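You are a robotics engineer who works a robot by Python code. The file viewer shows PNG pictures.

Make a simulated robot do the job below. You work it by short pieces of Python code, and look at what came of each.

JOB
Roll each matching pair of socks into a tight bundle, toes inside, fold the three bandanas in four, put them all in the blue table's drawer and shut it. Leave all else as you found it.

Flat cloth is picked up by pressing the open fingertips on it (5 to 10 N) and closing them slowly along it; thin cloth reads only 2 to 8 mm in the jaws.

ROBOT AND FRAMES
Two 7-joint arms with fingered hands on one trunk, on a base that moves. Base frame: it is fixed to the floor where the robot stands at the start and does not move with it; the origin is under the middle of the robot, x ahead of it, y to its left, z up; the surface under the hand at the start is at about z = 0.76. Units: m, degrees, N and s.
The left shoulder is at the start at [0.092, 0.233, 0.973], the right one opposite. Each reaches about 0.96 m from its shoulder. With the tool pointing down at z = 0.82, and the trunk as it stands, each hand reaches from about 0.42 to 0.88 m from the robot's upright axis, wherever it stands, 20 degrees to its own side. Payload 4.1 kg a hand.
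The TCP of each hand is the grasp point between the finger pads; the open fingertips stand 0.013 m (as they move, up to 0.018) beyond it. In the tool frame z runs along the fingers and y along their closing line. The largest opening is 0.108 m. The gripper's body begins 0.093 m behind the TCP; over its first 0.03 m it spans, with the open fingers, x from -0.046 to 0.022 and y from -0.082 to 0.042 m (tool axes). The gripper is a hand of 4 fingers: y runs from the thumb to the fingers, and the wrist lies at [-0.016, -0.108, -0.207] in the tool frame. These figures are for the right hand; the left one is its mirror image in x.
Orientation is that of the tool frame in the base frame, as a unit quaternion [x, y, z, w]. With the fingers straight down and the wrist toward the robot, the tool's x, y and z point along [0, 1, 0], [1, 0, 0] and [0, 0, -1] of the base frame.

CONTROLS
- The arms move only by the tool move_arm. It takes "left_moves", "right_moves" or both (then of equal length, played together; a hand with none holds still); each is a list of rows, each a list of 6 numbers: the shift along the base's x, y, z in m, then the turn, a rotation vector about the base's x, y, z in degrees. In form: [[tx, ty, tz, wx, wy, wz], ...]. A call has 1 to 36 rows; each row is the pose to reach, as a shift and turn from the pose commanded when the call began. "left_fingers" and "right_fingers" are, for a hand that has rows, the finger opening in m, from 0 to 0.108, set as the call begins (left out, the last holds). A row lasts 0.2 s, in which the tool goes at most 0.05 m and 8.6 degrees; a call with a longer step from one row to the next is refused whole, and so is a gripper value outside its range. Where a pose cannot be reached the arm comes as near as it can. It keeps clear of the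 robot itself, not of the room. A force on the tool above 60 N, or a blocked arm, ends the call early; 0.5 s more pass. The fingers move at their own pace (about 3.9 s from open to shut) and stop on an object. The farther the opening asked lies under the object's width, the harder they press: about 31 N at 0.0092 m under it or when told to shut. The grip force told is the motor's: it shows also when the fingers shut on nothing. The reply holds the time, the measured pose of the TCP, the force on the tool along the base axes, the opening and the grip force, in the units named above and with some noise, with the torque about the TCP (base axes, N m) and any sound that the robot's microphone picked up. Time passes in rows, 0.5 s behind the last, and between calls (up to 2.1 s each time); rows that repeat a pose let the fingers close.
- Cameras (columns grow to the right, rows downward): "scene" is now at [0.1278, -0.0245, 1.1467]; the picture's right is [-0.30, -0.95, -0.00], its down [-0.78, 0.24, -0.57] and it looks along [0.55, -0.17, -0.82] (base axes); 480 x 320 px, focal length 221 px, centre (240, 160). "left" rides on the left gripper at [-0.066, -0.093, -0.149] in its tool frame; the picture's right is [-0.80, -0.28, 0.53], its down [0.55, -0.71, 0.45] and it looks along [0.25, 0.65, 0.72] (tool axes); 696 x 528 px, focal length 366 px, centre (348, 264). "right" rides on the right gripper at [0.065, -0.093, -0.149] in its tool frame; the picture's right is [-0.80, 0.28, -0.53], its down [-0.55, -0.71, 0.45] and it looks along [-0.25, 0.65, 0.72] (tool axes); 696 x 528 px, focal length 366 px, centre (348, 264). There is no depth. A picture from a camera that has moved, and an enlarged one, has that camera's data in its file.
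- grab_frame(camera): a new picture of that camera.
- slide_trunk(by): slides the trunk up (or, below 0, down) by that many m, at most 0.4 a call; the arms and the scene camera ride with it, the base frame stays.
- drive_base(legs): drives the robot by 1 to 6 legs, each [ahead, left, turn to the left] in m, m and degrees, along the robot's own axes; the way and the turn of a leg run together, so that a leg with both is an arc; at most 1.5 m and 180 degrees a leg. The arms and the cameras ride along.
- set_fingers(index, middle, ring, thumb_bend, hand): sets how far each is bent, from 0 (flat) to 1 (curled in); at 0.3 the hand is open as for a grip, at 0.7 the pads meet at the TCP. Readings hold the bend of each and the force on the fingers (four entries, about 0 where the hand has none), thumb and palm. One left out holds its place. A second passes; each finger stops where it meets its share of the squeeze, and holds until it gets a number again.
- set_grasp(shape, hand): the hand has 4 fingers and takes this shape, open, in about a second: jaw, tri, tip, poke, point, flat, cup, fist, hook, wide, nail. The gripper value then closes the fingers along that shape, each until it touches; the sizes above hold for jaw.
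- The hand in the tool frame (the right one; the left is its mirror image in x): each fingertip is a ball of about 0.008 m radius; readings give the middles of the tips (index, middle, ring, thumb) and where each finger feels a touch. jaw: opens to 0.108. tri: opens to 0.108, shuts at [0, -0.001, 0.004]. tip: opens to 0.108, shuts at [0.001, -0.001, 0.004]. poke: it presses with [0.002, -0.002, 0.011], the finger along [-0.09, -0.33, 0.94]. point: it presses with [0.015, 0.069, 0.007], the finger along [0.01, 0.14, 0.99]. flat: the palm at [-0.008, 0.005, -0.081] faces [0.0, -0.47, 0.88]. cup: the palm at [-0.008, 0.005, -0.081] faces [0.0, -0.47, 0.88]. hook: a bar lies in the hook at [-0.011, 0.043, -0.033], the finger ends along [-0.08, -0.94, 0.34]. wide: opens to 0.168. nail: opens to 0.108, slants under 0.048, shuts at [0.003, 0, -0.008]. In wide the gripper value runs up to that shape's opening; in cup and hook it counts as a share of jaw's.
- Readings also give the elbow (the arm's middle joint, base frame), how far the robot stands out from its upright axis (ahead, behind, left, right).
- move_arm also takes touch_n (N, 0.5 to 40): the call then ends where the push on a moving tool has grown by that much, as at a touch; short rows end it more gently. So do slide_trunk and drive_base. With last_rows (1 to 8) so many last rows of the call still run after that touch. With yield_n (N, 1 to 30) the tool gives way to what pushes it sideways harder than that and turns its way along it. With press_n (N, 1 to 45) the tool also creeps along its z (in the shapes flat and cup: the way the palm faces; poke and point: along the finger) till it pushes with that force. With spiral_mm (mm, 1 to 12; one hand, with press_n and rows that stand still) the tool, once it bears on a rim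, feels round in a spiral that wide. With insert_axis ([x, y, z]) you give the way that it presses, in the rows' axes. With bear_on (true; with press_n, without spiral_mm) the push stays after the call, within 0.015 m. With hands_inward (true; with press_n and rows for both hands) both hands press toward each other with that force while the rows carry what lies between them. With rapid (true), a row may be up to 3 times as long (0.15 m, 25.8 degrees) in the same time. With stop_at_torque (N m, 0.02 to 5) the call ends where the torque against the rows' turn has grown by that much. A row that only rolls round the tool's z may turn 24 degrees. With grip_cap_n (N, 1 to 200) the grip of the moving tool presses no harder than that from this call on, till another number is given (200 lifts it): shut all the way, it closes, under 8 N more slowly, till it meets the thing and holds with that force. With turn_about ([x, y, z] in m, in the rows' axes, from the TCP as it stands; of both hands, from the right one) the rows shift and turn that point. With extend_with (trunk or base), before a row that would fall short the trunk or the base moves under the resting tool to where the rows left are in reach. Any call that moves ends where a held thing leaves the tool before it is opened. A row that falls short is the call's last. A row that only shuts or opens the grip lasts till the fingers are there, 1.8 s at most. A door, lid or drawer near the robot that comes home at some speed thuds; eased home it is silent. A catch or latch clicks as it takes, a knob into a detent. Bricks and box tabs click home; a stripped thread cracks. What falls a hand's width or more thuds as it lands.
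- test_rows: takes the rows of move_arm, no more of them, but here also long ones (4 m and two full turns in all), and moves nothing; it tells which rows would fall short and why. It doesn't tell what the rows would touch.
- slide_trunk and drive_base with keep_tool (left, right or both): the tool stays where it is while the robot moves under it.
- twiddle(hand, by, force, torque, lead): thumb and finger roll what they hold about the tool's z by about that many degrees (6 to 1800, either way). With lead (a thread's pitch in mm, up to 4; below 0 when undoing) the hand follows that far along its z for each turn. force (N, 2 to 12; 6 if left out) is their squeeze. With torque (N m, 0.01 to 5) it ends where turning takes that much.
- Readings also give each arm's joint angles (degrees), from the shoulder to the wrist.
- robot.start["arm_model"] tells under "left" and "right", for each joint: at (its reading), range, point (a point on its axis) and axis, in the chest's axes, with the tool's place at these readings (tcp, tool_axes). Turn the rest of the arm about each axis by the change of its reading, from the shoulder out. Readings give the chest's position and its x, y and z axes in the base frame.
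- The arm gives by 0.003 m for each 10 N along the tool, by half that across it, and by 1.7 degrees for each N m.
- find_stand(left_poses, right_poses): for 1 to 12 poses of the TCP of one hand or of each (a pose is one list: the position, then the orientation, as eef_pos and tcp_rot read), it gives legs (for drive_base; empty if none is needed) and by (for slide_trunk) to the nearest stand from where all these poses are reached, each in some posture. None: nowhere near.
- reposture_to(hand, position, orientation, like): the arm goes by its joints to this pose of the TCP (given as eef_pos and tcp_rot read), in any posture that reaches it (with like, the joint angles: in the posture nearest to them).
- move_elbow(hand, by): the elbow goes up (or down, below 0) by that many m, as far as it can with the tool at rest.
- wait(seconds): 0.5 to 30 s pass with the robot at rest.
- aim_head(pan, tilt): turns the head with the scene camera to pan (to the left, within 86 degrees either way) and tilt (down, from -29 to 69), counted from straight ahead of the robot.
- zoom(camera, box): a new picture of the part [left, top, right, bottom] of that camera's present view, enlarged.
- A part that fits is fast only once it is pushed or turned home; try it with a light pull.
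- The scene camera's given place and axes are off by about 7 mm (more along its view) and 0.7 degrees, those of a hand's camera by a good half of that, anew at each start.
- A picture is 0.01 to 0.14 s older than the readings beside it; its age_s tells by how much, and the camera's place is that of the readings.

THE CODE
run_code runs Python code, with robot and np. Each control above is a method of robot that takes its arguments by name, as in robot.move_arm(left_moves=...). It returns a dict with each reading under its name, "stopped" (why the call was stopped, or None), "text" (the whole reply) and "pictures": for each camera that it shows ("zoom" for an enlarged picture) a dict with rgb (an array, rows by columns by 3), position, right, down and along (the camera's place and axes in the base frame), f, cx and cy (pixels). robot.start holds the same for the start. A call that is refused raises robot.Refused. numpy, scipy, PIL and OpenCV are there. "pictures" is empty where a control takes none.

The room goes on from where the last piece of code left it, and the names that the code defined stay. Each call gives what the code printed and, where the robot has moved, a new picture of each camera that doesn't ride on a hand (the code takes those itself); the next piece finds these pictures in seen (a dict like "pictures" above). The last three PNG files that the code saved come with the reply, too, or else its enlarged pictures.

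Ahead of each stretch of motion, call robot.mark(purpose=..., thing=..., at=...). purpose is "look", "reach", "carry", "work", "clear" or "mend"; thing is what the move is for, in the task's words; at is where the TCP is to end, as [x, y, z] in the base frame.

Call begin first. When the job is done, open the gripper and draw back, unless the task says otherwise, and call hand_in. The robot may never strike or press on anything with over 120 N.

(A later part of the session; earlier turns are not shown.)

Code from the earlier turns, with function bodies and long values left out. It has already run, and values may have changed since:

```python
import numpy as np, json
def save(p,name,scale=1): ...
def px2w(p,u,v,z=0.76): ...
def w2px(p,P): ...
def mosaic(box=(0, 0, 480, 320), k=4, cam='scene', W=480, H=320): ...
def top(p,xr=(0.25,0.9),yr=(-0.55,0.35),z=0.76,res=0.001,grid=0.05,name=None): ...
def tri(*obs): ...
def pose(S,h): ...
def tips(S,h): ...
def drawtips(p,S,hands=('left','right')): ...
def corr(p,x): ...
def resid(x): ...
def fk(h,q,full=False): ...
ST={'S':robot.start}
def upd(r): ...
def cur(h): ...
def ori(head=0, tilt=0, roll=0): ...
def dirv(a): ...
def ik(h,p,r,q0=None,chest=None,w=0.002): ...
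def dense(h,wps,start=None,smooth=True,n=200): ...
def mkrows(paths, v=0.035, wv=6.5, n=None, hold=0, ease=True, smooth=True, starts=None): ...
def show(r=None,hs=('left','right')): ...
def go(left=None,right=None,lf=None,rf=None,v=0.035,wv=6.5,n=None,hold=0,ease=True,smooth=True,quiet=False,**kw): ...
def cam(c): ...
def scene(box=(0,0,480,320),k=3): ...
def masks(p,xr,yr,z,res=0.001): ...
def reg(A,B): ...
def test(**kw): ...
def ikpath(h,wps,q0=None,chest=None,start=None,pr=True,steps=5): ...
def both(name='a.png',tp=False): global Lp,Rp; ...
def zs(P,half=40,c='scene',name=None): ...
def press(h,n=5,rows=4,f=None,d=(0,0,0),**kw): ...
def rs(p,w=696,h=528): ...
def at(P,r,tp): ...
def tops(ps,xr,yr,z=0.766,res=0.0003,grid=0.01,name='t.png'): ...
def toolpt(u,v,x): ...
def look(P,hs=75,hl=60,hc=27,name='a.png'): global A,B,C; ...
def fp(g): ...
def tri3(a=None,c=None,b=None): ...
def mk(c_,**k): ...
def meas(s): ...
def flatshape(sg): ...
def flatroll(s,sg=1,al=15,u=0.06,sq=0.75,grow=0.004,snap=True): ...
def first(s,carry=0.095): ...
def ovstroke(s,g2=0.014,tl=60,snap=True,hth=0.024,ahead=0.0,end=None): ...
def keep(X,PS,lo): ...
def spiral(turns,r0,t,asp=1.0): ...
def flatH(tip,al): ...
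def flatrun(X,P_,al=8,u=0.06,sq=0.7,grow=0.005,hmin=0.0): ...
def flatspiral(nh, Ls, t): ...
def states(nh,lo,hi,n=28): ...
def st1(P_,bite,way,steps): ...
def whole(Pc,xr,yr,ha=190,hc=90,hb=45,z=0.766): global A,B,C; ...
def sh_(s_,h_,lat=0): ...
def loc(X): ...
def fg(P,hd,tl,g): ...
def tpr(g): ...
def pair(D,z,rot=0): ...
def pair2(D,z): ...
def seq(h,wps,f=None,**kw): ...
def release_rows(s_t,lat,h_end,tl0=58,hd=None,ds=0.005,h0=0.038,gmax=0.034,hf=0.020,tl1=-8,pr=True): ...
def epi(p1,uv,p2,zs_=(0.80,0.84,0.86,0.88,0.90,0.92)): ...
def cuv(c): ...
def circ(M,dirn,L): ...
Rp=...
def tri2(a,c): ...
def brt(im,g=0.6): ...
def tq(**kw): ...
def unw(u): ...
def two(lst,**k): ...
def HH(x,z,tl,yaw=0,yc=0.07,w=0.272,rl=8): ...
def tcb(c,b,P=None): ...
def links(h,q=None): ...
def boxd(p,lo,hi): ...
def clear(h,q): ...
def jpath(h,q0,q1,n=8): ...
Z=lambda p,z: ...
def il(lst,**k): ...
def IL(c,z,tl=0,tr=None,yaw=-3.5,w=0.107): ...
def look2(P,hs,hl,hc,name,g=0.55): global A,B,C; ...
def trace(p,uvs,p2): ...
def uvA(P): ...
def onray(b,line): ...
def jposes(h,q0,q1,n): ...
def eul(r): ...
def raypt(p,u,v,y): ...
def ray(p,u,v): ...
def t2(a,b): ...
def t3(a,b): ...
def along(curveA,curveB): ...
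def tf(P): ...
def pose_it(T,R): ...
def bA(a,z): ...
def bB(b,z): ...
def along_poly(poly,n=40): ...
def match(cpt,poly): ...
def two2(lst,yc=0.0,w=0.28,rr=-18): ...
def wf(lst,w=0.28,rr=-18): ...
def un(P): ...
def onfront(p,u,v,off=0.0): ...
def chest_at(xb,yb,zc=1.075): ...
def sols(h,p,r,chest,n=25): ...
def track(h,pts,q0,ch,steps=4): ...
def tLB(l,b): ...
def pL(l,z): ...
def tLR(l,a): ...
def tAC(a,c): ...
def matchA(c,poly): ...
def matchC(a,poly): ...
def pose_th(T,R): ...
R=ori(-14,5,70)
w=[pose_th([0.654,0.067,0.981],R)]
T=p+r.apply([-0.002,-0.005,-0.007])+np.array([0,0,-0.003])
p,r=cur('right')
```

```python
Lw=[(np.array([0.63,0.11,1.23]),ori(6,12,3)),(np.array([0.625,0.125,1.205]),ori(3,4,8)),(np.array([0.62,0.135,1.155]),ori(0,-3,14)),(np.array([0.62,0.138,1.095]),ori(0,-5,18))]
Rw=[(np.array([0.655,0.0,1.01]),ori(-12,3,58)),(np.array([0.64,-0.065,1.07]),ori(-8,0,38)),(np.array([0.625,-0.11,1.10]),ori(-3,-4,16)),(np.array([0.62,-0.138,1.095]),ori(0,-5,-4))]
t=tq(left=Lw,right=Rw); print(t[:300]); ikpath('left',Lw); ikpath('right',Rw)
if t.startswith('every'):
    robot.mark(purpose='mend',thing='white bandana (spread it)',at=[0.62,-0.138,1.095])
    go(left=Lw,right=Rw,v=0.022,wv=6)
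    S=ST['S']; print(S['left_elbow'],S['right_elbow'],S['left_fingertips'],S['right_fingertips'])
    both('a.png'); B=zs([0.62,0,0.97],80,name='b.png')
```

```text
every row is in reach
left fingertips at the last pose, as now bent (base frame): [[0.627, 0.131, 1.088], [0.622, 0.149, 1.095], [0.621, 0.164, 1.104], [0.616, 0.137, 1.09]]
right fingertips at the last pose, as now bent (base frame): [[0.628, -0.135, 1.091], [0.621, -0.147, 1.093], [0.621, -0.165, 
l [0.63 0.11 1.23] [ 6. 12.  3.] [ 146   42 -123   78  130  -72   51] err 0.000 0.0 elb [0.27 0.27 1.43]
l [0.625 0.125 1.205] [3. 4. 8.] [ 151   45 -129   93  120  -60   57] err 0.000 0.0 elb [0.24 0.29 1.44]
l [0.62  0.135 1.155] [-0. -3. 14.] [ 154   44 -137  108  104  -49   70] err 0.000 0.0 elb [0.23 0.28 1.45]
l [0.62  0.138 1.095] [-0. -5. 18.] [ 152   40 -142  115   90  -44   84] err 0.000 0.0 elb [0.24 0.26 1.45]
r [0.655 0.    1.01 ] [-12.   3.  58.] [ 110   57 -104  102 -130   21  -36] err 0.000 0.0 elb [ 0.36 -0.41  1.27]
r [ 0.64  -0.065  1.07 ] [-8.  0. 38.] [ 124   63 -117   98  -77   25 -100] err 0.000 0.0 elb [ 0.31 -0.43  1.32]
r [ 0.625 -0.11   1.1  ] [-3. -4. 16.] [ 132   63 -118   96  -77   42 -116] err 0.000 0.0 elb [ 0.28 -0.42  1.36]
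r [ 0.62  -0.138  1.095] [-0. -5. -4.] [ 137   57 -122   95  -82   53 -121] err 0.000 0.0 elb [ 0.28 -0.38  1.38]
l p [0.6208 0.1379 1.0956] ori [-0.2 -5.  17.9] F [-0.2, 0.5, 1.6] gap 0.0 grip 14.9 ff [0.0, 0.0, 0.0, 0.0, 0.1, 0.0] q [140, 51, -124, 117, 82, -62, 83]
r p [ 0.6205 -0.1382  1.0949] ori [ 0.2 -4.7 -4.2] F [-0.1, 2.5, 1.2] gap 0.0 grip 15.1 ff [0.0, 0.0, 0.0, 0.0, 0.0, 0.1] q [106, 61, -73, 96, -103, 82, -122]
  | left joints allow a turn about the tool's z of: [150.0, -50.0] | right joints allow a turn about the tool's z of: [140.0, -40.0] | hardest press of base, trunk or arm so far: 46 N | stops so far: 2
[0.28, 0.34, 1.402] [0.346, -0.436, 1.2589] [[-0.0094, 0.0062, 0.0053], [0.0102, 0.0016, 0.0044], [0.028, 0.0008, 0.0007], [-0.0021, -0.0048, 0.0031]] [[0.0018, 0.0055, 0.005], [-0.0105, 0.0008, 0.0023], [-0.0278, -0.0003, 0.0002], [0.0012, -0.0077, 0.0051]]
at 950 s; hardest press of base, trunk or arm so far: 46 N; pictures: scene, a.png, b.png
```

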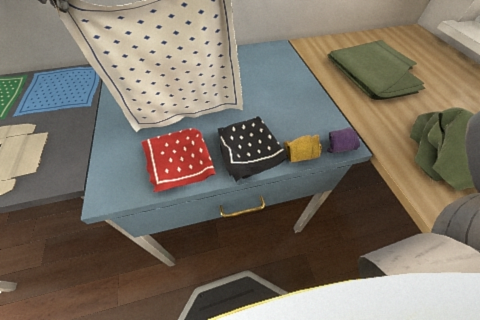

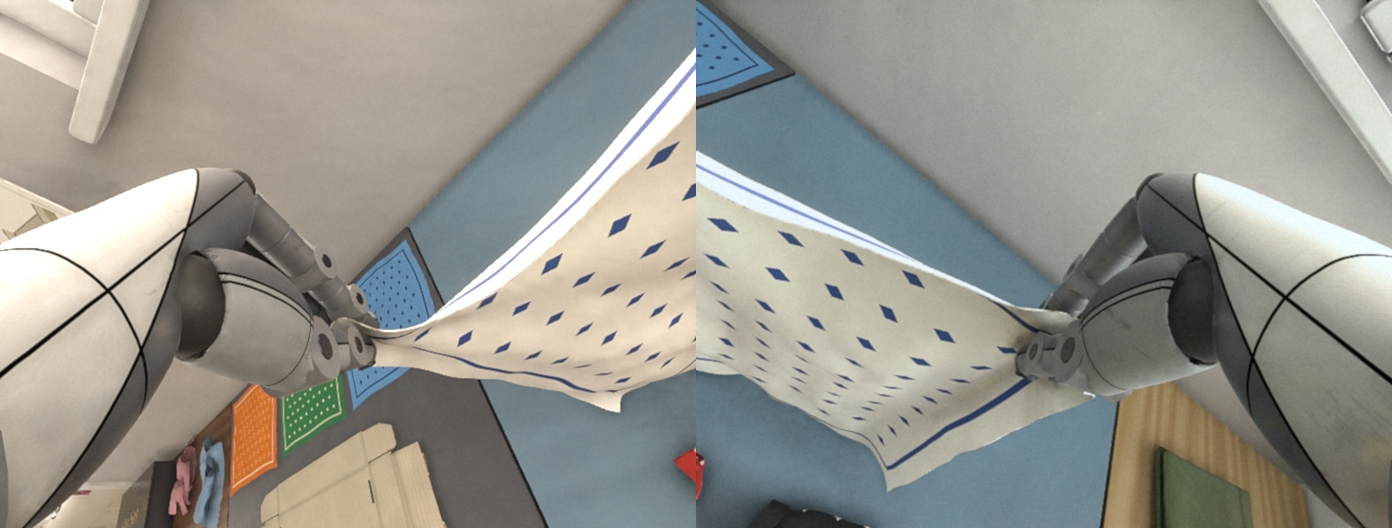

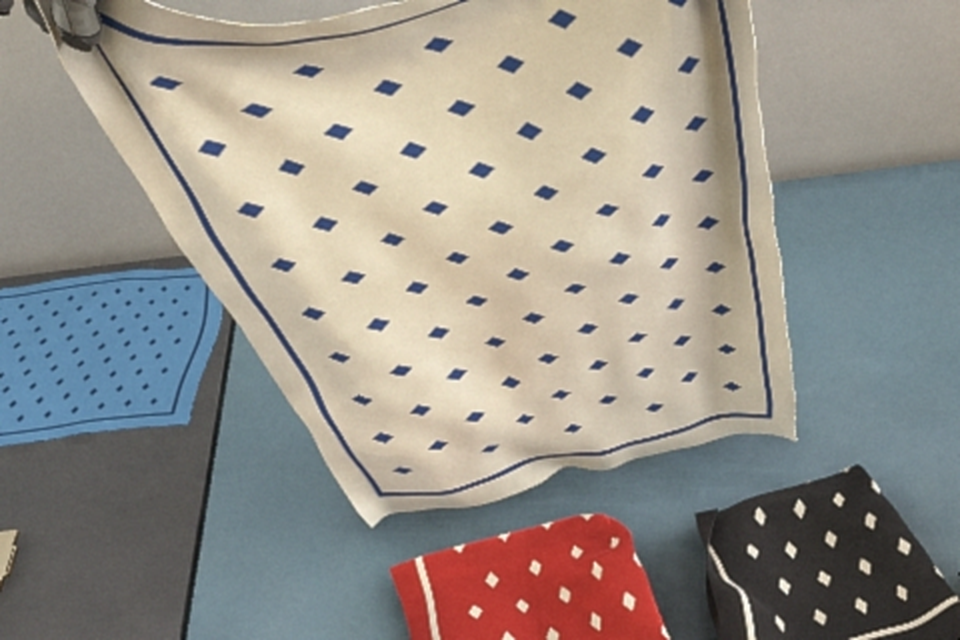

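```python
def two3(lst,yc=0.0,w=0.29,rl=18,rr=-4):
    L=[];R=[]
    for x,z,tl in lst:
        L.append((np.array([x,yc+w/2,z]),ori(0,tl,rl))); R.append((np.array([x,yc-w/2,z]),ori(0,tl,rr)))
    return dict(left=L,right=R)
a1=two3([(0.612,1.09,-5)],yc=0.005,w=0.288); lay=two3([(0.645,1.066,-5),(0.708,1.004,-5),(0.775,0.933,-5),(0.82,0.897,-5)],yc=0.015)
lay={k:a1[k]+lay[k] for k in lay}
t=tq(**lay); print(t[:300]); ikpath('left',lay['left'])
if t.startswith('every'):
    robot.mark(purpose='mend',thing='white bandana (lay it for the first fold)',at=list(map(float,lay['right'][-1][0])))
    go(**lay,v=0.017)
    S=ST['S']; print(S['left_elbow'],S['right_elbow'],S['left_fingertips'],S['right_fingertips'])
    B=zs([0.70,0.01,0.78],60,name='b.png'); both('a.png')
```

```text
every row is in reach
left fingertips at the last pose, as now bent (base frame): [[0.826, 0.153, 0.89], [0.821, 0.171, 0.896], [0.82, 0.186, 0.905], [0.815, 0.16, 0.893]]
right fingertips at the last pose, as now bent (base frame): [[0.826, -0.127, 0.893], [0.82, -0.139, 0.896], [0.82, -0.157, 0.89
l [0.612 0.149 1.09 ] [-0. -5. 18.] [ 140   52 -125  118   81  -62   84] err 0.000 0.0 elb [0.28 0.35 1.4 ]
l [0.645 0.16  1.066] [-0. -5. 18.] [ 136   51 -126  114   78  -59   84] err 0.000 0.0 elb [0.3  0.35 1.38]
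l [0.708 0.16  1.004] [-0. -5. 18.] [ 126   45 -128  104   72  -54   84] err 0.000 0.0 elb [0.35 0.32 1.34]
l [0.775 0.16  0.933] [-0. -5. 18.] [ 116   38 -128   89   70  -49   82] err 0.000 0.0 elb [0.4  0.3  1.27]
l [0.82  0.16  0.897] [-0. -5. 18.] [ 109   32 -128   76   72  -46   77] err 0.000 0.0 elb [0.42 0.27 1.23]
l p [0.8197 0.1601 0.8967] ori [ 0.2 -5.  17.8] F [-1.3, -1.0, 0.4] gap 0.0 grip 14.8 ff [0.0, 0.0, 0.1, 0.0, 0.0, 0.0] q [108, 34, -125, 78, 70, -48, 77]
r p [ 0.8195 -0.1286  0.8967] ori [ 0.1 -5.1 -4.5] F [-1.8, 3.8, -0.4] gap 0.0 grip 14.8 ff [0.1, 0.0, 0.1, 0.0, 0.0, 0.0] q [90, 39, -79, 56, -113, 58, -137]
  | left joints allow a turn about the tool's z of: [70.0, -60.0] | right joints allow a turn about the tool's z of: [60.0, -20.0] | hardest press of base, trunk or arm so far: 46 N | stops so far: 2
[0.421, 0.284, 1.224] [0.43, -0.337, 1.133] [[-0.0094, 0.0062, 0.0053], [0.0102, 0.0016, 0.0044], [0.028, 0.0008, 0.0007], [-0.0021, -0.0048, 0.0031]] [[0.0018, 0.0055, 0.005], [-0.0098, -0.0001, 0.003], [-0.0278, -0.0003, 0.0002], [0.0001, -0.0086, 0.0045]]
at 956 s; hardest press of base, trunk or arm so far: 46 N; pictures: scene, b.png, a.png
```

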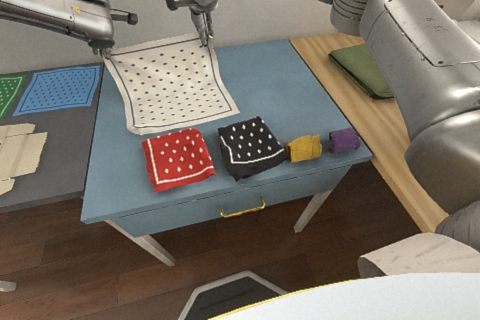

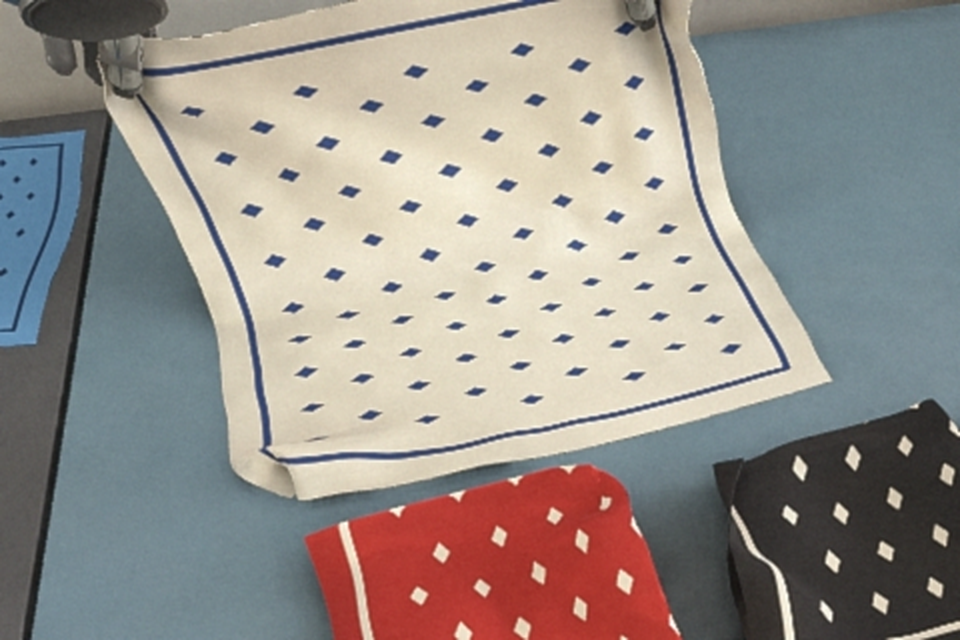

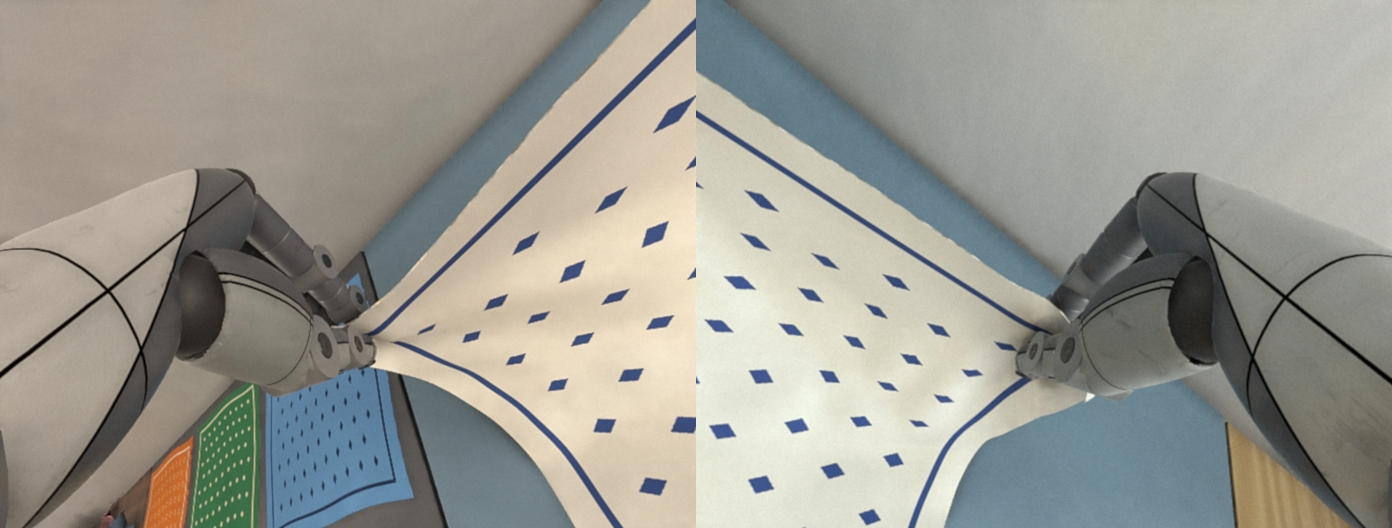

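```python
B2=zs([0.62,0.12,0.77],18,name='b.png')
for nm,(u,v) in dict(L=(298,498),R=(831,381),Lb=(268,455),Rb=(787,367),Ls=(232,470),mid=(560,450)).items():
    print(nm,px2w(B,u/2,v/2,0.763))
```

```text
L [0.6019 0.1266 0.763 ]
R [ 0.6081 -0.1835  0.763 ]
Lb [0.6398 0.1413 0.763 ]
Rb [ 0.6271 -0.1614  0.763 ]
Ls [0.6336 0.161  0.763 ]
mid [ 0.5975 -0.0181  0.763 ]
at 956 s; hardest press of base, trunk or arm so far: 46 N; pictures: b.png
```

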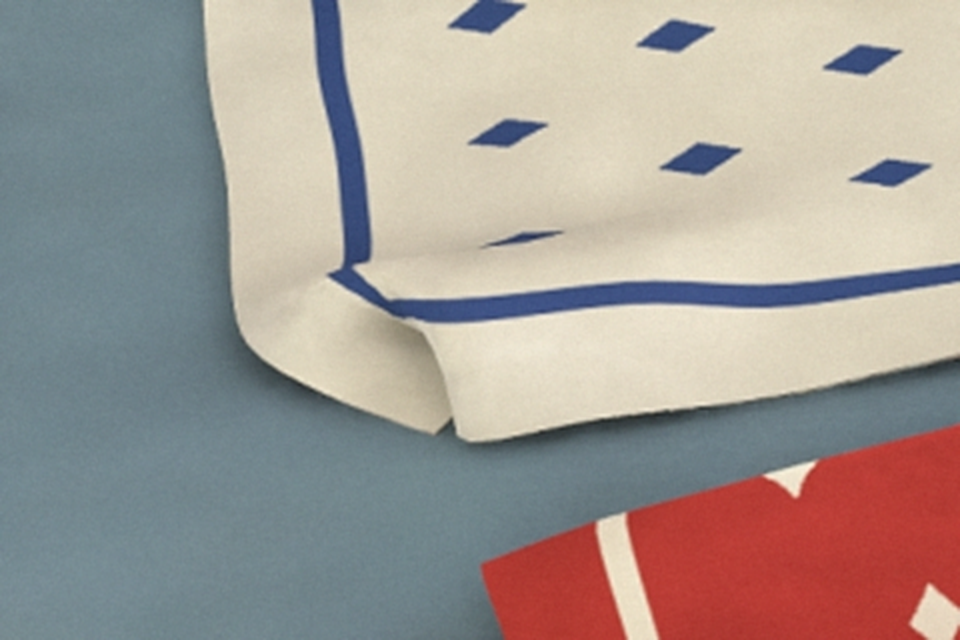

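```python
YW=1.8; E0=np.array([0.602,-0.011,0]); ud=dirv(YW); nd=dirv(YW+90)
def wf(lst,w=0.289,rl=16,rr=-4):
    L=[];R=[]
    for e in lst:
        u,z,tl=e[:3]; du=e[3] if len(e)>3 else 0; dn=e[4] if len(e)>4 else 0
        c=E0+ud*u+nd*dn+np.array([0,0,z])
        L.append((c+nd*w/2,ori(YW,tl,rl))); R.append((c-nd*w/2+ud*du,ori(YW,tl,rr)))
    return dict(left=L,right=R)
fb=wf([(0.196,0.888,-15,0,0.012),(0.166,0.868,-22,0.001,0.005),(0.122,0.836,-30,0.002),(0.079,0.805,-35,0.003),(0.044,0.787,-35,0.004)])
print(tq(**fb)[:500]); ikpath('left',fb['left']); ikpath('right',fb['right'])
```

```text
every row is in reach
left fingertips at the last pose, as now bent (base frame): [[0.651, 0.128, 0.784], [0.642, 0.145, 0.787], [0.637, 0.161, 0.794], [0.639, 0.133, 0.781]]
right fingertips at the last pose, as now bent (base frame): [[0.663, -0.152, 0.787], [0.656, -0.165, 0.786], [0.655, -0.182, 0.789], [0.651, -0.154, 0.78]]
l [0.793  0.1516 0.888 ] [  2. -15.  16.] [ 107   38 -125   90   48  -54  100] err 0.000 0.0 elb [0.42 0.31 1.22]
l [0.7632 0.1436 0.868 ] [  2. -22.  16.] [ 105   39 -126   98   34  -62  114] err 0.000 0.0 elb [0.42 0.33 1.21]
l [0.7194 0.1373 0.836 ] [  2. -30.  16.] [ 101   39 -128  107   21  -76  126] err 0.000 0.0 elb [0.43 0.33 1.18]
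l [0.6764 0.1359 0.805 ] [  2. -35.  16.] [  96   37 -130  112   14  -88  133] err 0.000 0.0 elb [0.43 0.33 1.15]
l [0.6414 0.1348 0.787 ] [  2. -35.  16.] [  94   36 -131  116   13  -94  136] err 0.000 0.0 elb [0.44 0.33 1.14]
r [ 0.8021 -0.1373  0.888 ] [  2. -15.  -4.] [  88   45  -81   71 -127   53 -122] err 0.000 0.0 elb [ 0.42 -0.38  1.13]
r [ 0.7733 -0.1452  0.868 ] [  2. -22.  -4.] [  85   49  -81   86 -143   56 -106] err 0.000 0.0 elb [ 0.4  -0.41  1.12]
r [ 0.7305 -0.1515  0.836 ] [  2. -30.  -4.] [  78   52  -81  101 -162   64  -92] err 0.000 0.0 elb [ 0.39 -0.44  1.09]
r [ 0.6885 -0.1529  0.805 ] [  2. -35.  -4.] [ 115   22 -145  107 -162   67  -23] err 0.001 0.3 elb [ 0.42 -0.2   1.24]
r [ 0.6545 -0.1539  0.787 ] [  2. -35.  -4.] [ 114   21 -145  112 -162   73  -21] err 0.002 0.6 elb [ 0.42 -0.2   1.23]
at 956 s; hardest press of base, trunk or arm so far: 46 N; pictures: scene
```

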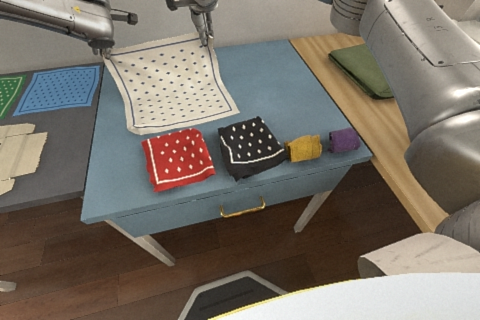

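```python
fb=wf([(0.196,0.888,-13,0,0.012),(0.166,0.868,-19,0.001,0.005),(0.122,0.836,-26,0.002),(0.079,0.805,-30,0.003),(0.044,0.787,-31,0.004)],rr=-8)
t=tq(**fb); print(t[:60])
if t.startswith('every'):
    robot.mark(purpose='mend',thing='white bandana (first fold)',at=list(map(float,fb['right'][-1][0])))
    go(**fb,v=0.016)
    S=ST['S']; print(S['left_elbow'],S['right_elbow'])
    B=zs([0.68,-0.01,0.78],50,name='b.png'); both('a.png')
```

```text
every row is in reach
left fingertips at the last pose, as n
l p [0.6413 0.1351 0.7878] ori [  2.  -31.4  16.2] F [-1.3, -2.5, 0.7] gap 0.0 grip 14.9 ff [0.0, 0.1, 0.1, 0.0, 0.0, 0.0] q [92, 38, -126, 117, 14, -92, 130]
r p [ 0.6545 -0.1539  0.788 ] ori [  1.8 -31.3  -7.2] F [-0.6, 4.4, 0.1] gap 0.0 grip 15.2 ff [0.0, 0.0, 0.0, 0.0, 0.0, 0.0] q [99, 42, -118, 113, -164, 76, -56]
  | left joints allow a turn about the tool's z of: [360.0, -50.0] | right joints allow a turn about the tool's z of: [330.0, 0.0] | hardest press of base, trunk or arm so far: 46 N | stops so far: 2
[0.428, 0.344, 1.127] [0.419, -0.35, 1.18]
at 960 s; hardest press of base, trunk or arm so far: 46 N; pictures: scene, b.png, a.png
```

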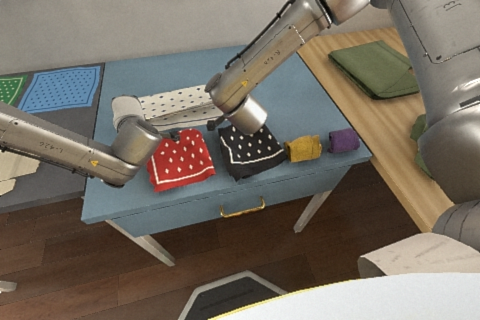

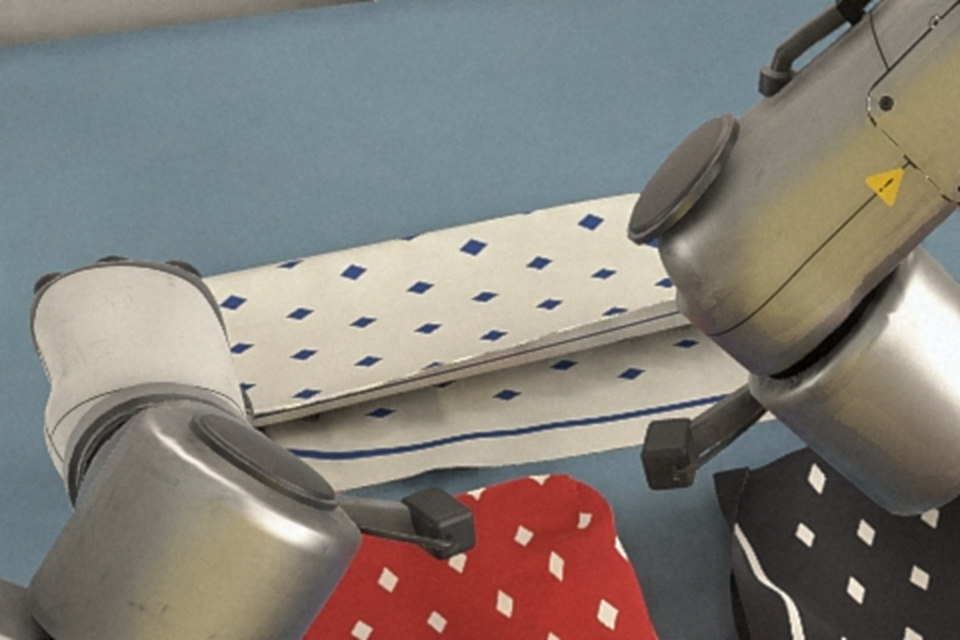

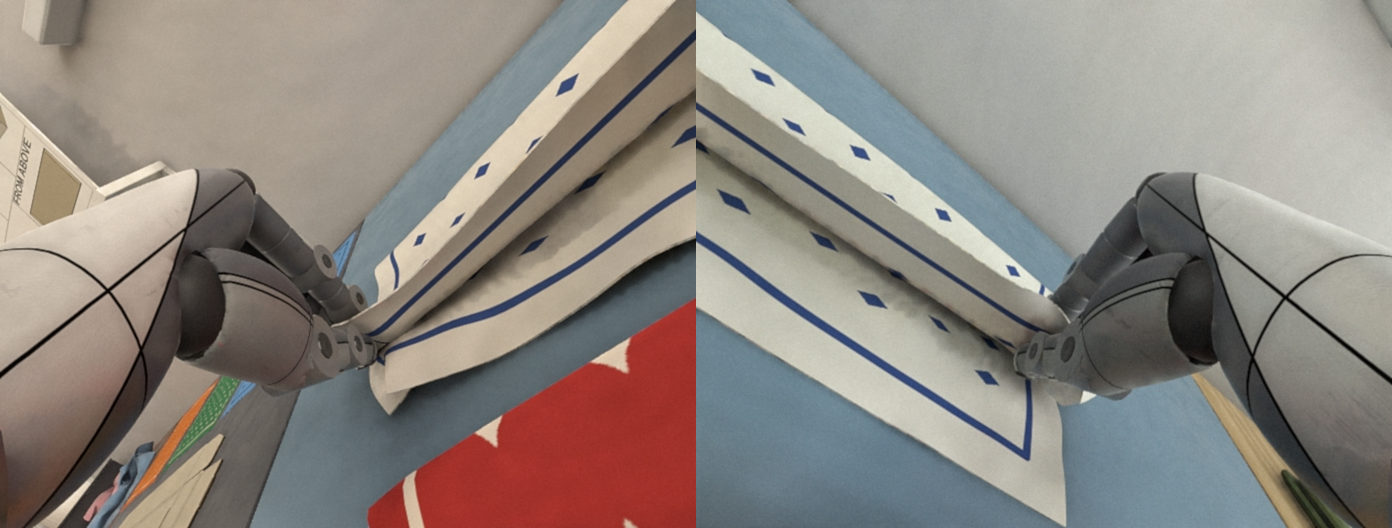

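```python
for nm,(u,v,z) in dict(s1=(205,280,0.778),s2=(420,236,0.778),s3=(638,192,0.778),e1=(340,490,0.763),e2=(640,446,0.763),b1=(330,455,0.764),b2=(720,400,0.763),l1=(380,413,0.763),l2=(507,395,0.763),l3=(630,374,0.763),t1=(306,394,0.772),t2=(368,361,0.769),t3=(493,336,0.769),t4=(428,328,0.769),t5=(549,304,0.769),t6=(304,355,0.769)).items():
    print(nm,un(px2w(B,u/2,v/2,z)))
print('R border corner',un(px2w(Rp,1027-696,459,0.763)))
```

```text
s1 (0.1531, 0.1266)
s2 (0.1545, 0.0171)
s3 (0.1555, -0.1008)
e1 (0.0019, 0.0817)
e2 (-0.014, -0.0586)
b1 (0.0249, 0.0833)
b2 (0.0041, -0.1036)
l1 (0.0468, 0.0569)
l2 (0.0399, -0.0043)
l3 (0.0356, -0.0656)
t1 (0.0609, 0.0881)
t2 (0.0783, 0.0568)
t3 (0.0772, -0.0055)
t4 (0.0932, 0.0247)
t5 (0.0922, -0.0372)
t6 (0.0924, 0.0864)
R border corner (0.0009, -0.1531)
at 960 s; hardest press of base, trunk or arm so far: 46 N; pictures: none, as the robot has not moved
```

```python
f1=wf([(0.043,0.785,-31,-0.010)],rr=-8)
f2=wf([(0.016,0.797,-26,-0.010),(0.003,0.83,-14,-0.008)],w=0.293,rl=12,rr=-6)
up=dict(left=[(E0+ud*0.035+nd*0.15+[0,0,0.885],ori(-35,-3,0))],right=[(E0+ud*0.02-nd*0.15+[0,0,0.885],ori(27,-3,0))])
allw=dict(left=f1['left']+f2['left']+up['left'],right=f1['right']+f2['right']+up['right'])
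t=tq(**allw); print(t[:200])
if t.startswith('every'):
    go(**f1,v=0.007,quiet=True)
    robot.mark(purpose='clear',thing='white bandana',at=list(map(float,up['right'][-1][0])))
    go(**f1,lf=0.022,rf=0.022,n=1,hold=3,quiet=True)
    go(left=f2['left']+up['left'],right=f2['right']+up['right'],v=0.014,wv=6)
    S=ST['S']; print(S['left_elbow'],S['right_elbow'])
    B=zs([0.68,-0.01,0.78],50,name='b.png'); both('a.png')
```

```text
every row is in reach
left fingertips at the last pose, as now bent (base frame): [[0.632, 0.129, 0.879], [0.639, 0.147, 0.88], [0.649, 0.162, 0.884], [0.627, 0.141, 0.881]]
right fingertips at the la
l p [0.6327 0.1393 0.8843] ori [-35.2  -3.    0.3] F [0.1, 0.3, 0.8] gap 0.0218 grip 0.0 ff [0.1, 0.1, 0.0, 0.0, 0.0, 0.0] q [111, 61, -127, 116, 47, -20, 75]
r p [ 0.6275 -0.1606  0.8852] ori [26.9 -3.2 -0.2] F [-2.3, 2.2, -0.4] gap 0.0238 grip 0.1 ff [0.1, 0.0, 0.0, 0.0, 0.0, 0.0] q [117, 59, -129, 99, -87, 18, -143]
  | left joints allow a turn about the tool's z of: [20.0, -180.0] | right joints allow a turn about the tool's z of: [0.0, 0.0] | hardest press of base, trunk or arm so far: 46 N | stops so far: 2
[0.341, 0.44, 1.261] [0.339, -0.421, 1.287]
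at 966 s; hardest press of base, trunk or arm so far: 46 N; pictures: scene, b.png, a.png
```

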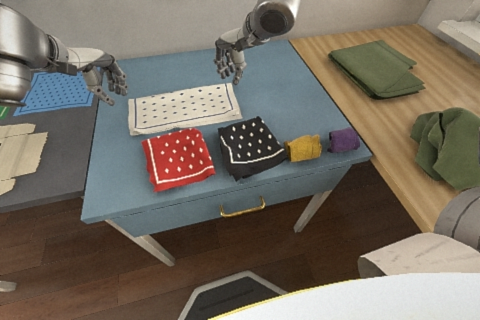

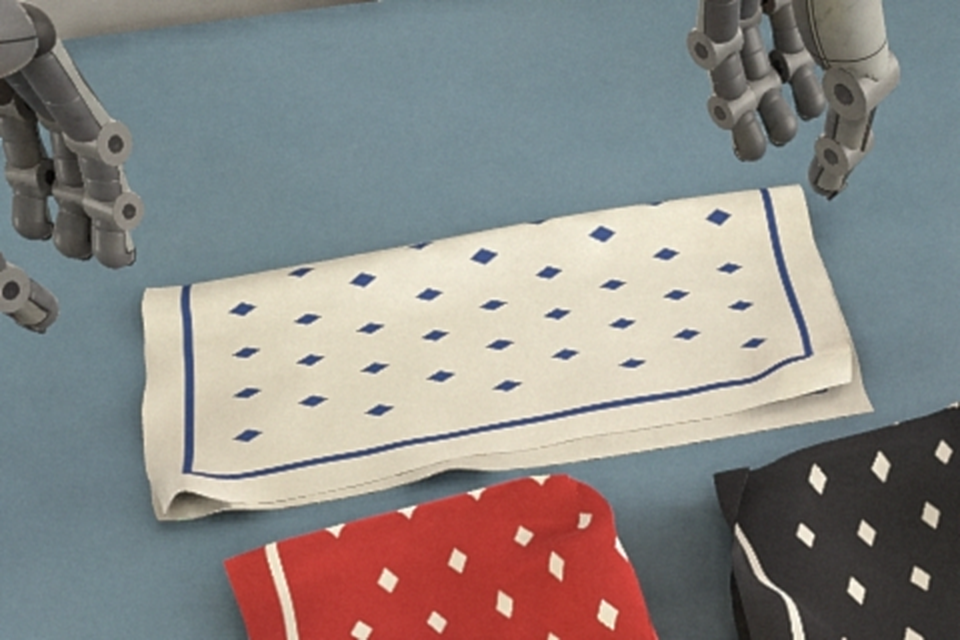

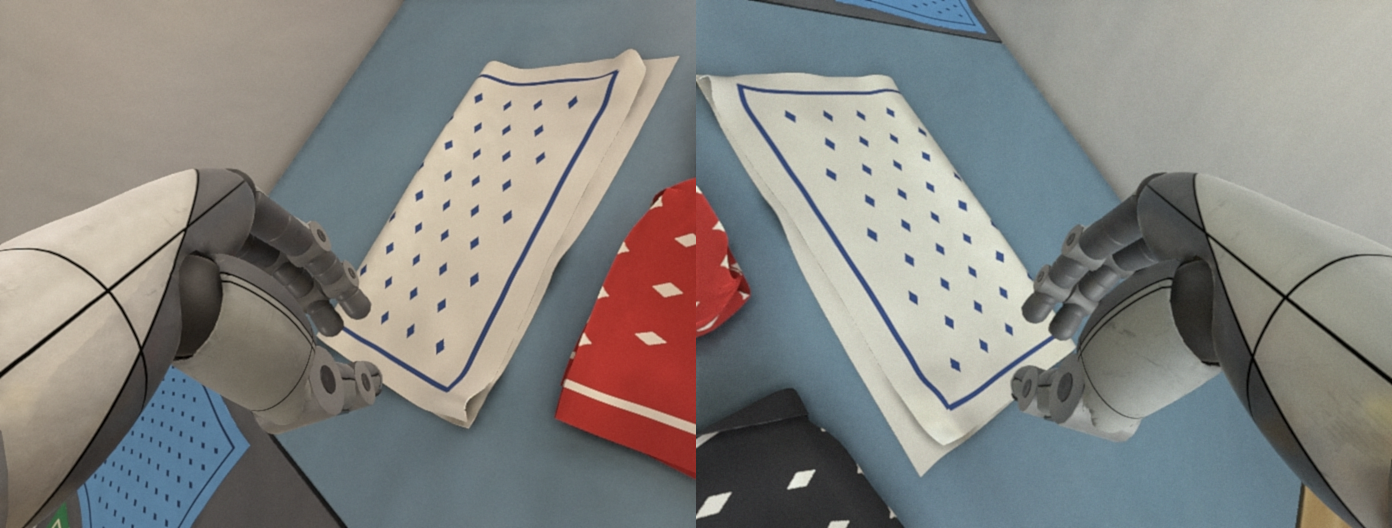

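```python
Q={}
for nm,(u,v,z) in dict(lowL=(160,520,0.762),lowR=(873,411,0.762),topR=(850,383,0.768),spL=(145,290,0.776),spR=(800,185,0.776),bL=(187,472,0.768),bR=(809,355,0.768),bsL=(186,287,0.776),bsR=(765,190,0.776),m1=(507,385,0.766),m2=(499,344,0.766),m3=(493,304,0.769),m4=(484,256,0.776),tm=(510,452,0.766),lm=(515,470,0.762)).items():
    Q[nm]=px2w(B,u/2,v/2,z); print(nm,Q[nm])
print((Q['bL']+Q['bR'])/2,(Q['bsL']+Q['bsR'])/2)
```

```text
lowL [0.6069 0.1517 0.762 ]
lowR [ 0.5823 -0.1851  0.762 ]
topR [ 0.5982 -0.178   0.768 ]
spL [0.7544 0.1502 0.776 ]
spR [ 0.7452 -0.1936  0.776 ]
bL [0.6279 0.1368 0.768 ]
bR [ 0.623  -0.1639  0.768 ]
bsL [0.751  0.1302 0.776 ]
bsR [ 0.7463 -0.174   0.776 ]
m1 [ 0.646  -0.0153  0.766 ]
m2 [ 0.6764 -0.016   0.766 ]
m3 [ 0.7035 -0.0177  0.769 ]
m4 [ 0.7334 -0.0189  0.776 ]
tm [ 0.6006 -0.0095  0.766 ]
lm [ 0.5923 -0.0098  0.762 ]
[ 0.6255 -0.0136  0.768 ] [ 0.7487 -0.0219  0.776 ]
at 966 s; hardest press of base, trunk or arm so far: 46 N; pictures: none, as the robot has not moved
```

```python
cx,cy,YW2=0.680,-0.017,-6.0
Lg,Rg=IL((cx,cy),0.7755,yaw=YW2); Lg2,Rg2=IL((cx,cy),0.797,yaw=YW2); Lh,Rh=IL((cx,cy),0.838,yaw=YW2)
q0=np.array(ST['S']['right_joint angles'])
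q1,e1,e2=ik('right',Rh[0],Rh[1],q0=np.array([112,35,-130,78,-140,-40,-110.])); print(q1,e1,e2)
jp=jposes('right',q0,q1,5)
ps=[np.array(v) for v in [(0.64,-0.132,0.887),(0.644,-0.098,0.884),(0.642,-0.065,0.875),(0.633,-0.036,0.858)]]+[Rh[0]]
Rw=[(a,b[1]) for a,b in zip(ps,jp)]
Lw=[(np.array([0.655,0.118,0.885]),ori(-47,-3,0)),(np.array([0.682,0.095,0.882]),ori(-60,-2,0)),(np.array([0.71,0.065,0.875]),ori(-73,-2,0)),(np.array([0.73,0.028,0.862]),ori(-86,-1,0)),(Lh[0]+[0.002,0.005,0.002],Lh[1])]
print(tq(left=Lw+[Lg2],right=Rw+[Rg2])[:900]); o=ikpath('left',Lw+[Lg2])
```

```text
[ 120.8214   22.4876 -144.3301   75.399  -147.1293  -38.6613  -96.1732] 1.4701651258481533e-06 0.0006056071502198582
every row is in reach
left fingertips at the last pose, as now bent (base frame): [[0.722, -0.041, 0.794], [0.741, -0.043, 0.794], [0.759, -0.045, 0.798], [0.736, -0.003, 0.794]]
right fingertips at the last pose, as now bent (base frame): [[0.619, 0.009, 0.793], [0.638, 0.007, 0.793], [0.656, 0.005, 0.797], [0.625, -0.031, 0.794]]
l [0.655 0.118 0.885] [-47.  -3.  -0.] [ 118   51 -139  107   55    0   66] err 0.000 0.0 elb [0.36 0.38 1.29]
l [0.682 0.095 0.882] [-60.  -2.   0.] [ 116   43 -145   90   31   21   84] err 0.000 0.0 elb [0.39 0.34 1.28]
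l [0.71  0.065 0.875] [-73.  -2.   0.] [ 111   35 -145   73   27   37   82] err 0.000 0.0 elb [0.41 0.3  1.24]
l [0.73  0.028 0.862] [-86.  -1.   0.] [ 105   26 -145   53   24   54   81] err 0.000 0.0 elb [0.44 0.25 1.18]
l [ 0.7352 -0.0176  0.84  ] [-96.  -1.   0.] [  96   15 -145   28   22   69   81] err 0.000 0.0 elb [0.45 0.2  1.1 ]
l [ 0.7332 -0.0226  0.797 ] [-96.  -1.   0.] [  91   13 -145   23   22   69   80] err 0.000 0.0 elb [0.44 0.19 1.06]
at 966 s; hardest press of base, trunk or arm so far: 46 N; pictures: scene
```

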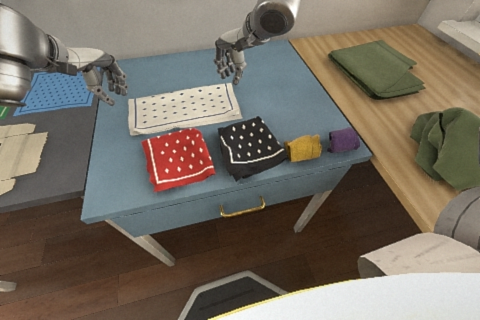

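```python
def lay2(c3,y0,k=0.5,yaw=YW2):
    pre=il([((cx,cy),0.80,0),((cx,cy),0.925,0),(((cx+c3)/2,(cy+y0)/2),0.936,0),((c3,y0),0.932,0)],yaw=yaw,w=0.108)
    ly=il([((c3,y0-0.012),0.916,-4*k,-4),((c3,y0-0.048),0.892,-10*k,-10),((c3,y0-0.098),0.857,-18*k,-18),((c3,y0-0.142),0.817,-26*k,-26),((c3,y0-0.170),0.787,-30*k,-30)],yaw=yaw,w=0.109)
    return pre,ly
pre,ly=lay2(0.68,0.11)
print(tq(left=Lw+[Lg2]+pre['left']+ly['left'],right=Rw+[Rg2]+pre['right']+ly['right']).split('left fingertips')[0])
qL=ik('left',Lh[0],Lh[1],q0=np.array([76,18,-51,47,96,-72,-53.]))[0]; print(qL)
for P,R in jposes('left',np.array(ST['S']['left_joint angles']),qL,5): print(P,eul(R))
```

```text
left hand would fall short: row 15 (row 15: the arm is stretched; short by 0.031 m and 1.0 degrees; no clear posture reaches the last pose from here; it does with the base 0.1 m ahead and 0.0 to the left; it does with the tool turned by [-3.0, -29.0, -7.0] degrees about the base axes; with extend_with the robot looks for a place from which the rows are in reach)

[ 80.6025  16.2222 -49.2321  42.2496  98.7902 -78.73   -60.2187]
[0.7306 0.1062 0.9299] [-44.  -5.  18.]
[0.7866 0.0737 0.956 ] [-51.  -0.  26.]
[0.8033 0.0476 0.9478] [-59.   7.  24.]
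[0.7851 0.0191 0.904 ] [-75.  10.  13.]
[ 0.7343 -0.023   0.8414] [-96.  -1.   0.]
at 966 s; hardest press of base, trunk or arm so far: 46 N; pictures: scene
```

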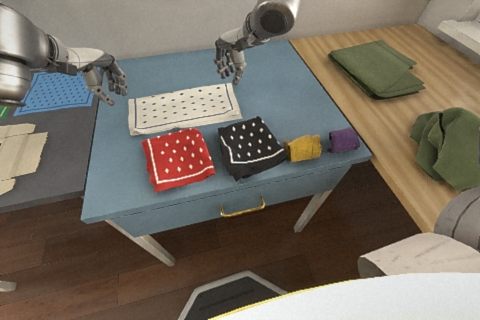

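```python
robot.mark(purpose='mend',thing='white bandana (middle line)',at=list(map(float,Rg2[0])))
go(left=Lw+[Lg2],right=Rw+[Rg2],lf=0.06,rf=0.06,v=0.025,wv=6.5)
S=ST['S']; print(S['left_elbow'],S['right_elbow']); print(tips(S,'left'),tips(S,'right'))
B=zs([0.68,-0.02,0.78],50,name='b.png')
```

```text
l p [ 0.7369 -0.0246  0.7967] ori [-95.8  -1.2  -0.2] F [0.4, 1.0, 1.1] gap 0.0577 grip 0.1 ff [0.0, 0.1, 0.0, 0.1, 0.1, 0.0] q [87, 12, -131, 15, 7, 72, 84]
r p [ 0.626  -0.0111  0.7972] ori [83.9 -0.9  0. ] F [-0.5, 2.1, 0.0] gap 0.0601 grip 0.0 ff [0.0, 0.1, 0.0, 0.0, 0.0, 0.0] q [118, 21, -145, 75, -144, -36, -100]
  | left joints allow a turn about the tool's z of: [0.0, -70.0] | right joints allow a turn about the tool's z of: [160.0, -60.0] | hardest press of base, trunk or arm so far: 46 N | stops so far: 2
[0.44, 0.19, 1.039] [0.411, -0.189, 1.255]
[[ 0.7242 -0.0618  0.793 ]
 [ 0.7427 -0.0633  0.7939]
 [ 0.7611 -0.0655  0.7979]
 [ 0.7445  0.013   0.7931]] [[ 0.6211  0.0275  0.7936]
 [ 0.6397  0.025   0.7938]
 [ 0.6584  0.0243  0.7987]
 [ 0.6257 -0.0498  0.794 ]]
at 970 s; hardest press of base, trunk or arm so far: 46 N; pictures: scene, b.png
```

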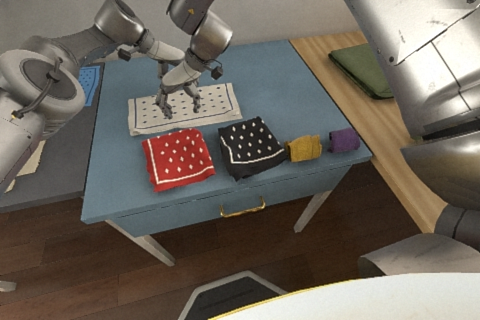

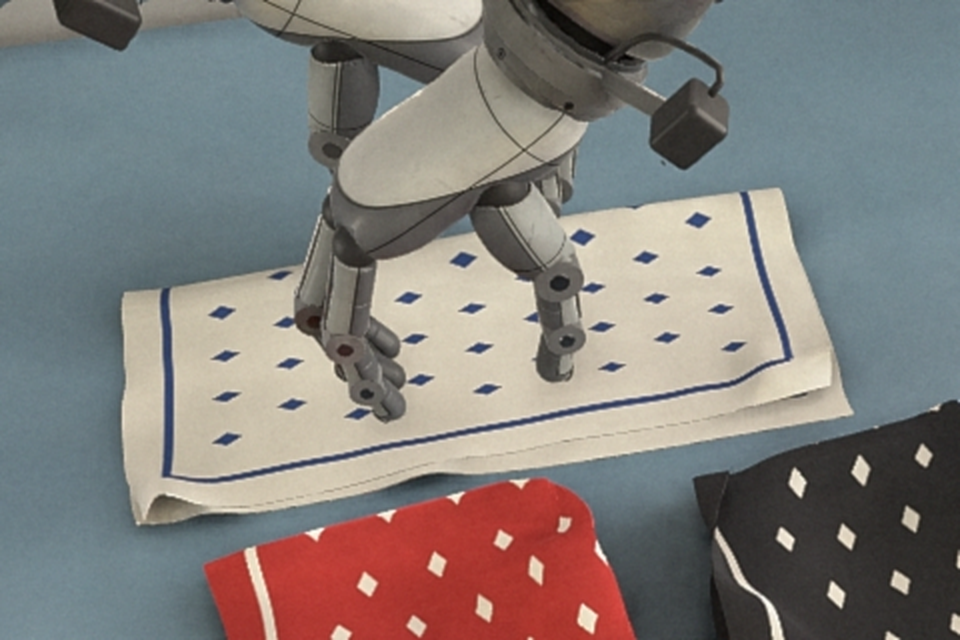

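```python
cx=0.677
Lg,Rg=IL((cx,cy),0.7755,yaw=YW2); Ld,Rd=IL((cx,cy),0.771,yaw=YW2)
for c3,y0,k in ((0.68,0.12,0.4),(0.675,0.13,0.5)):
    pre=il([((cx,cy),0.80,0),((cx,cy),0.925,0)],yaw=YW2,w=0.108)
    pre2=il([(((cx+c3)/2,(cy+y0)/2),0.936,0,0,-3),((c3,y0),0.932,0,0,0)],w=0.108)
    ly=il([((c3,y0-0.012),0.916,-4*k,-4),((c3,y0-0.048),0.892,-10*k,-10),((c3,y0-0.098),0.857,-18*k,-18),((c3,y0-0.142),0.817,-26*k,-26),((c3,y0-0.170),0.787,-30*k,-30)],yaw=0,w=0.109)
    print(tq(left=[Ld]+pre['left']+pre2['left']+ly['left'],right=[Rd]+pre['right']+pre2['right']+ly['right']).split('left fingertips')[0])
```

```text
every row is in reach

every row is in reach
at 970 s; hardest press of base, trunk or arm so far: 46 N; pictures: scene
```

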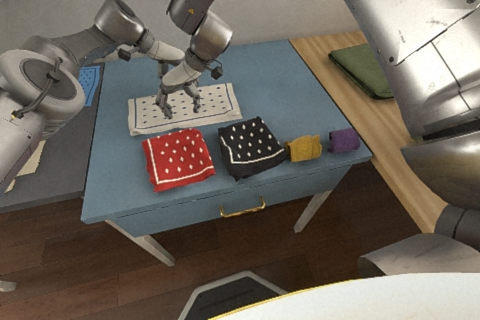

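```python
go(left=[Lg],right=[Rg],v=0.008)
robot.mark(purpose='mend',thing='white bandana (pinch its middle)',at=list(map(float,Rg[0])))
_=press('right',8,rows=3); _=press('left',8,rows=4)
print(tips(ST['S'],'left'),tips(ST['S'],'right'))
```

```text
l p [ 0.7298 -0.0222  0.7762] ori [-95.8  -1.2  -0.2] F [0.4, 0.6, 1.9] gap 0.0577 grip 0.1 ff [0.0, 0.0, 0.1, 0.1, 0.0, 0.0] q [85, 15, -118, 20, -8, 68, 85]
r p [ 0.6242 -0.0111  0.7756] ori [83.8 -0.9  0. ] F [-0.1, 1.6, 1.0] gap 0.0601 grip 0.2 ff [0.0, 0.0, 0.1, 0.0, 0.0, 0.1] q [115, 20, -144, 74, -144, -35, -102]
  | left joints allow a turn about the tool's z of: [0.0, -70.0] | right joints allow a turn about the tool's z of: [170.0, -60.0] | hardest press of base, trunk or arm so far: 46 N | stops so far: 2
r p [ 0.6245 -0.0112  0.7744] ori [83.8 -0.6  0. ] F [-1.0, 1.1, 6.6] gap 0.0603 grip 0.0 ff [0.0, 0.0, 0.0, 0.1, 0.0, 0.1] q [115, 20, -144, 74, -144, -35, -101]
  | right joints allow a turn about the tool's z of: [170.0, -60.0] | hardest press of base, trunk or arm so far: 46 N | stops so far: 2
l p [ 0.7297 -0.0224  0.7723] ori [-96.2  -1.2  -0.1] F [-2.9, 0.8, 6.5] gap 0.0599 grip 0.0 ff [0.0, 0.0, 0.0, 0.0, 0.0, 0.0] q [84, 13, -119, 16, -6, 70, 84]
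  | left joints allow a turn about the tool's z of: [0.0, -70.0] | hardest press of base, trunk or arm so far: 46 N | stops so far: 2
[[ 0.7167 -0.0583  0.77  ]
 [ 0.7353 -0.0611  0.7696]
 [ 0.7536 -0.0634  0.7735]
 [ 0.7375  0.0149  0.7698]] [[ 0.6196  0.0272  0.7706]
 [ 0.6383  0.0247  0.7709]
 [ 0.657   0.024   0.7758]
 [ 0.6241 -0.0502  0.7713]]
at 974 s; hardest press of base, trunk or arm so far: 46 N; pictures: scene
```

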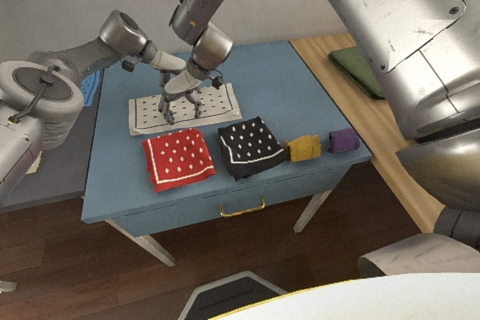

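```python
rr_=upd(robot.move_arm(left_moves=[[0,0,-0.0006,0,0,0]]*12,right_moves=[[0,0,-0.0004,0,0,0]]*12,left_fingers=0.0,right_fingers=0.0,grip_cap_n=15))
show(rr_,('left','right')); S=ST['S']; print(S['left_fingertips'],S['right_fingertips'])
B=zs([0.68,-0.02,0.78],45,name='b.png'); both('a.png')
```

```text
l p [ 0.7292 -0.0214  0.7737] ori [-96.2  -0.9   0. ] F [-0.9, 3.0, 11.2] gap 0.0 grip 14.8 ff [0.1, 0.0, 0.0, 0.0, 0.0, 0.0] q [84, 13, -119, 18, -7, 70, 85]
r p [ 0.6247 -0.0097  0.776 ] ori [83.9 -1.  -0.2] F [1.3, 4.2, 7.3] gap 0.0 grip 15.4 ff [0.0, 0.0, 0.0, 0.0, 0.0, 0.0] q [115, 20, -144, 74, -144, -35, -102]
  | left joints allow a turn about the tool's z of: [0.0, -70.0] | right joints allow a turn about the tool's z of: [170.0, -60.0] | hardest press of base, trunk or arm so far: 46 N | stops so far: 2
[[-0.0082, 0.002, 0.0041], [0.0104, 0.003, 0.0044], [0.0285, -0.0001, 0.0005], [0.0002, -0.0145, 0.0038]] [[0.0092, 0.0016, 0.0039], [-0.0089, 0.0035, 0.0066], [-0.0281, 0.0006, 0.0017], [-0.0002, -0.0161, 0.0034]]
at 979 s; hardest press of base, trunk or arm so far: 46 N; pictures: scene, b.png, a.png
```

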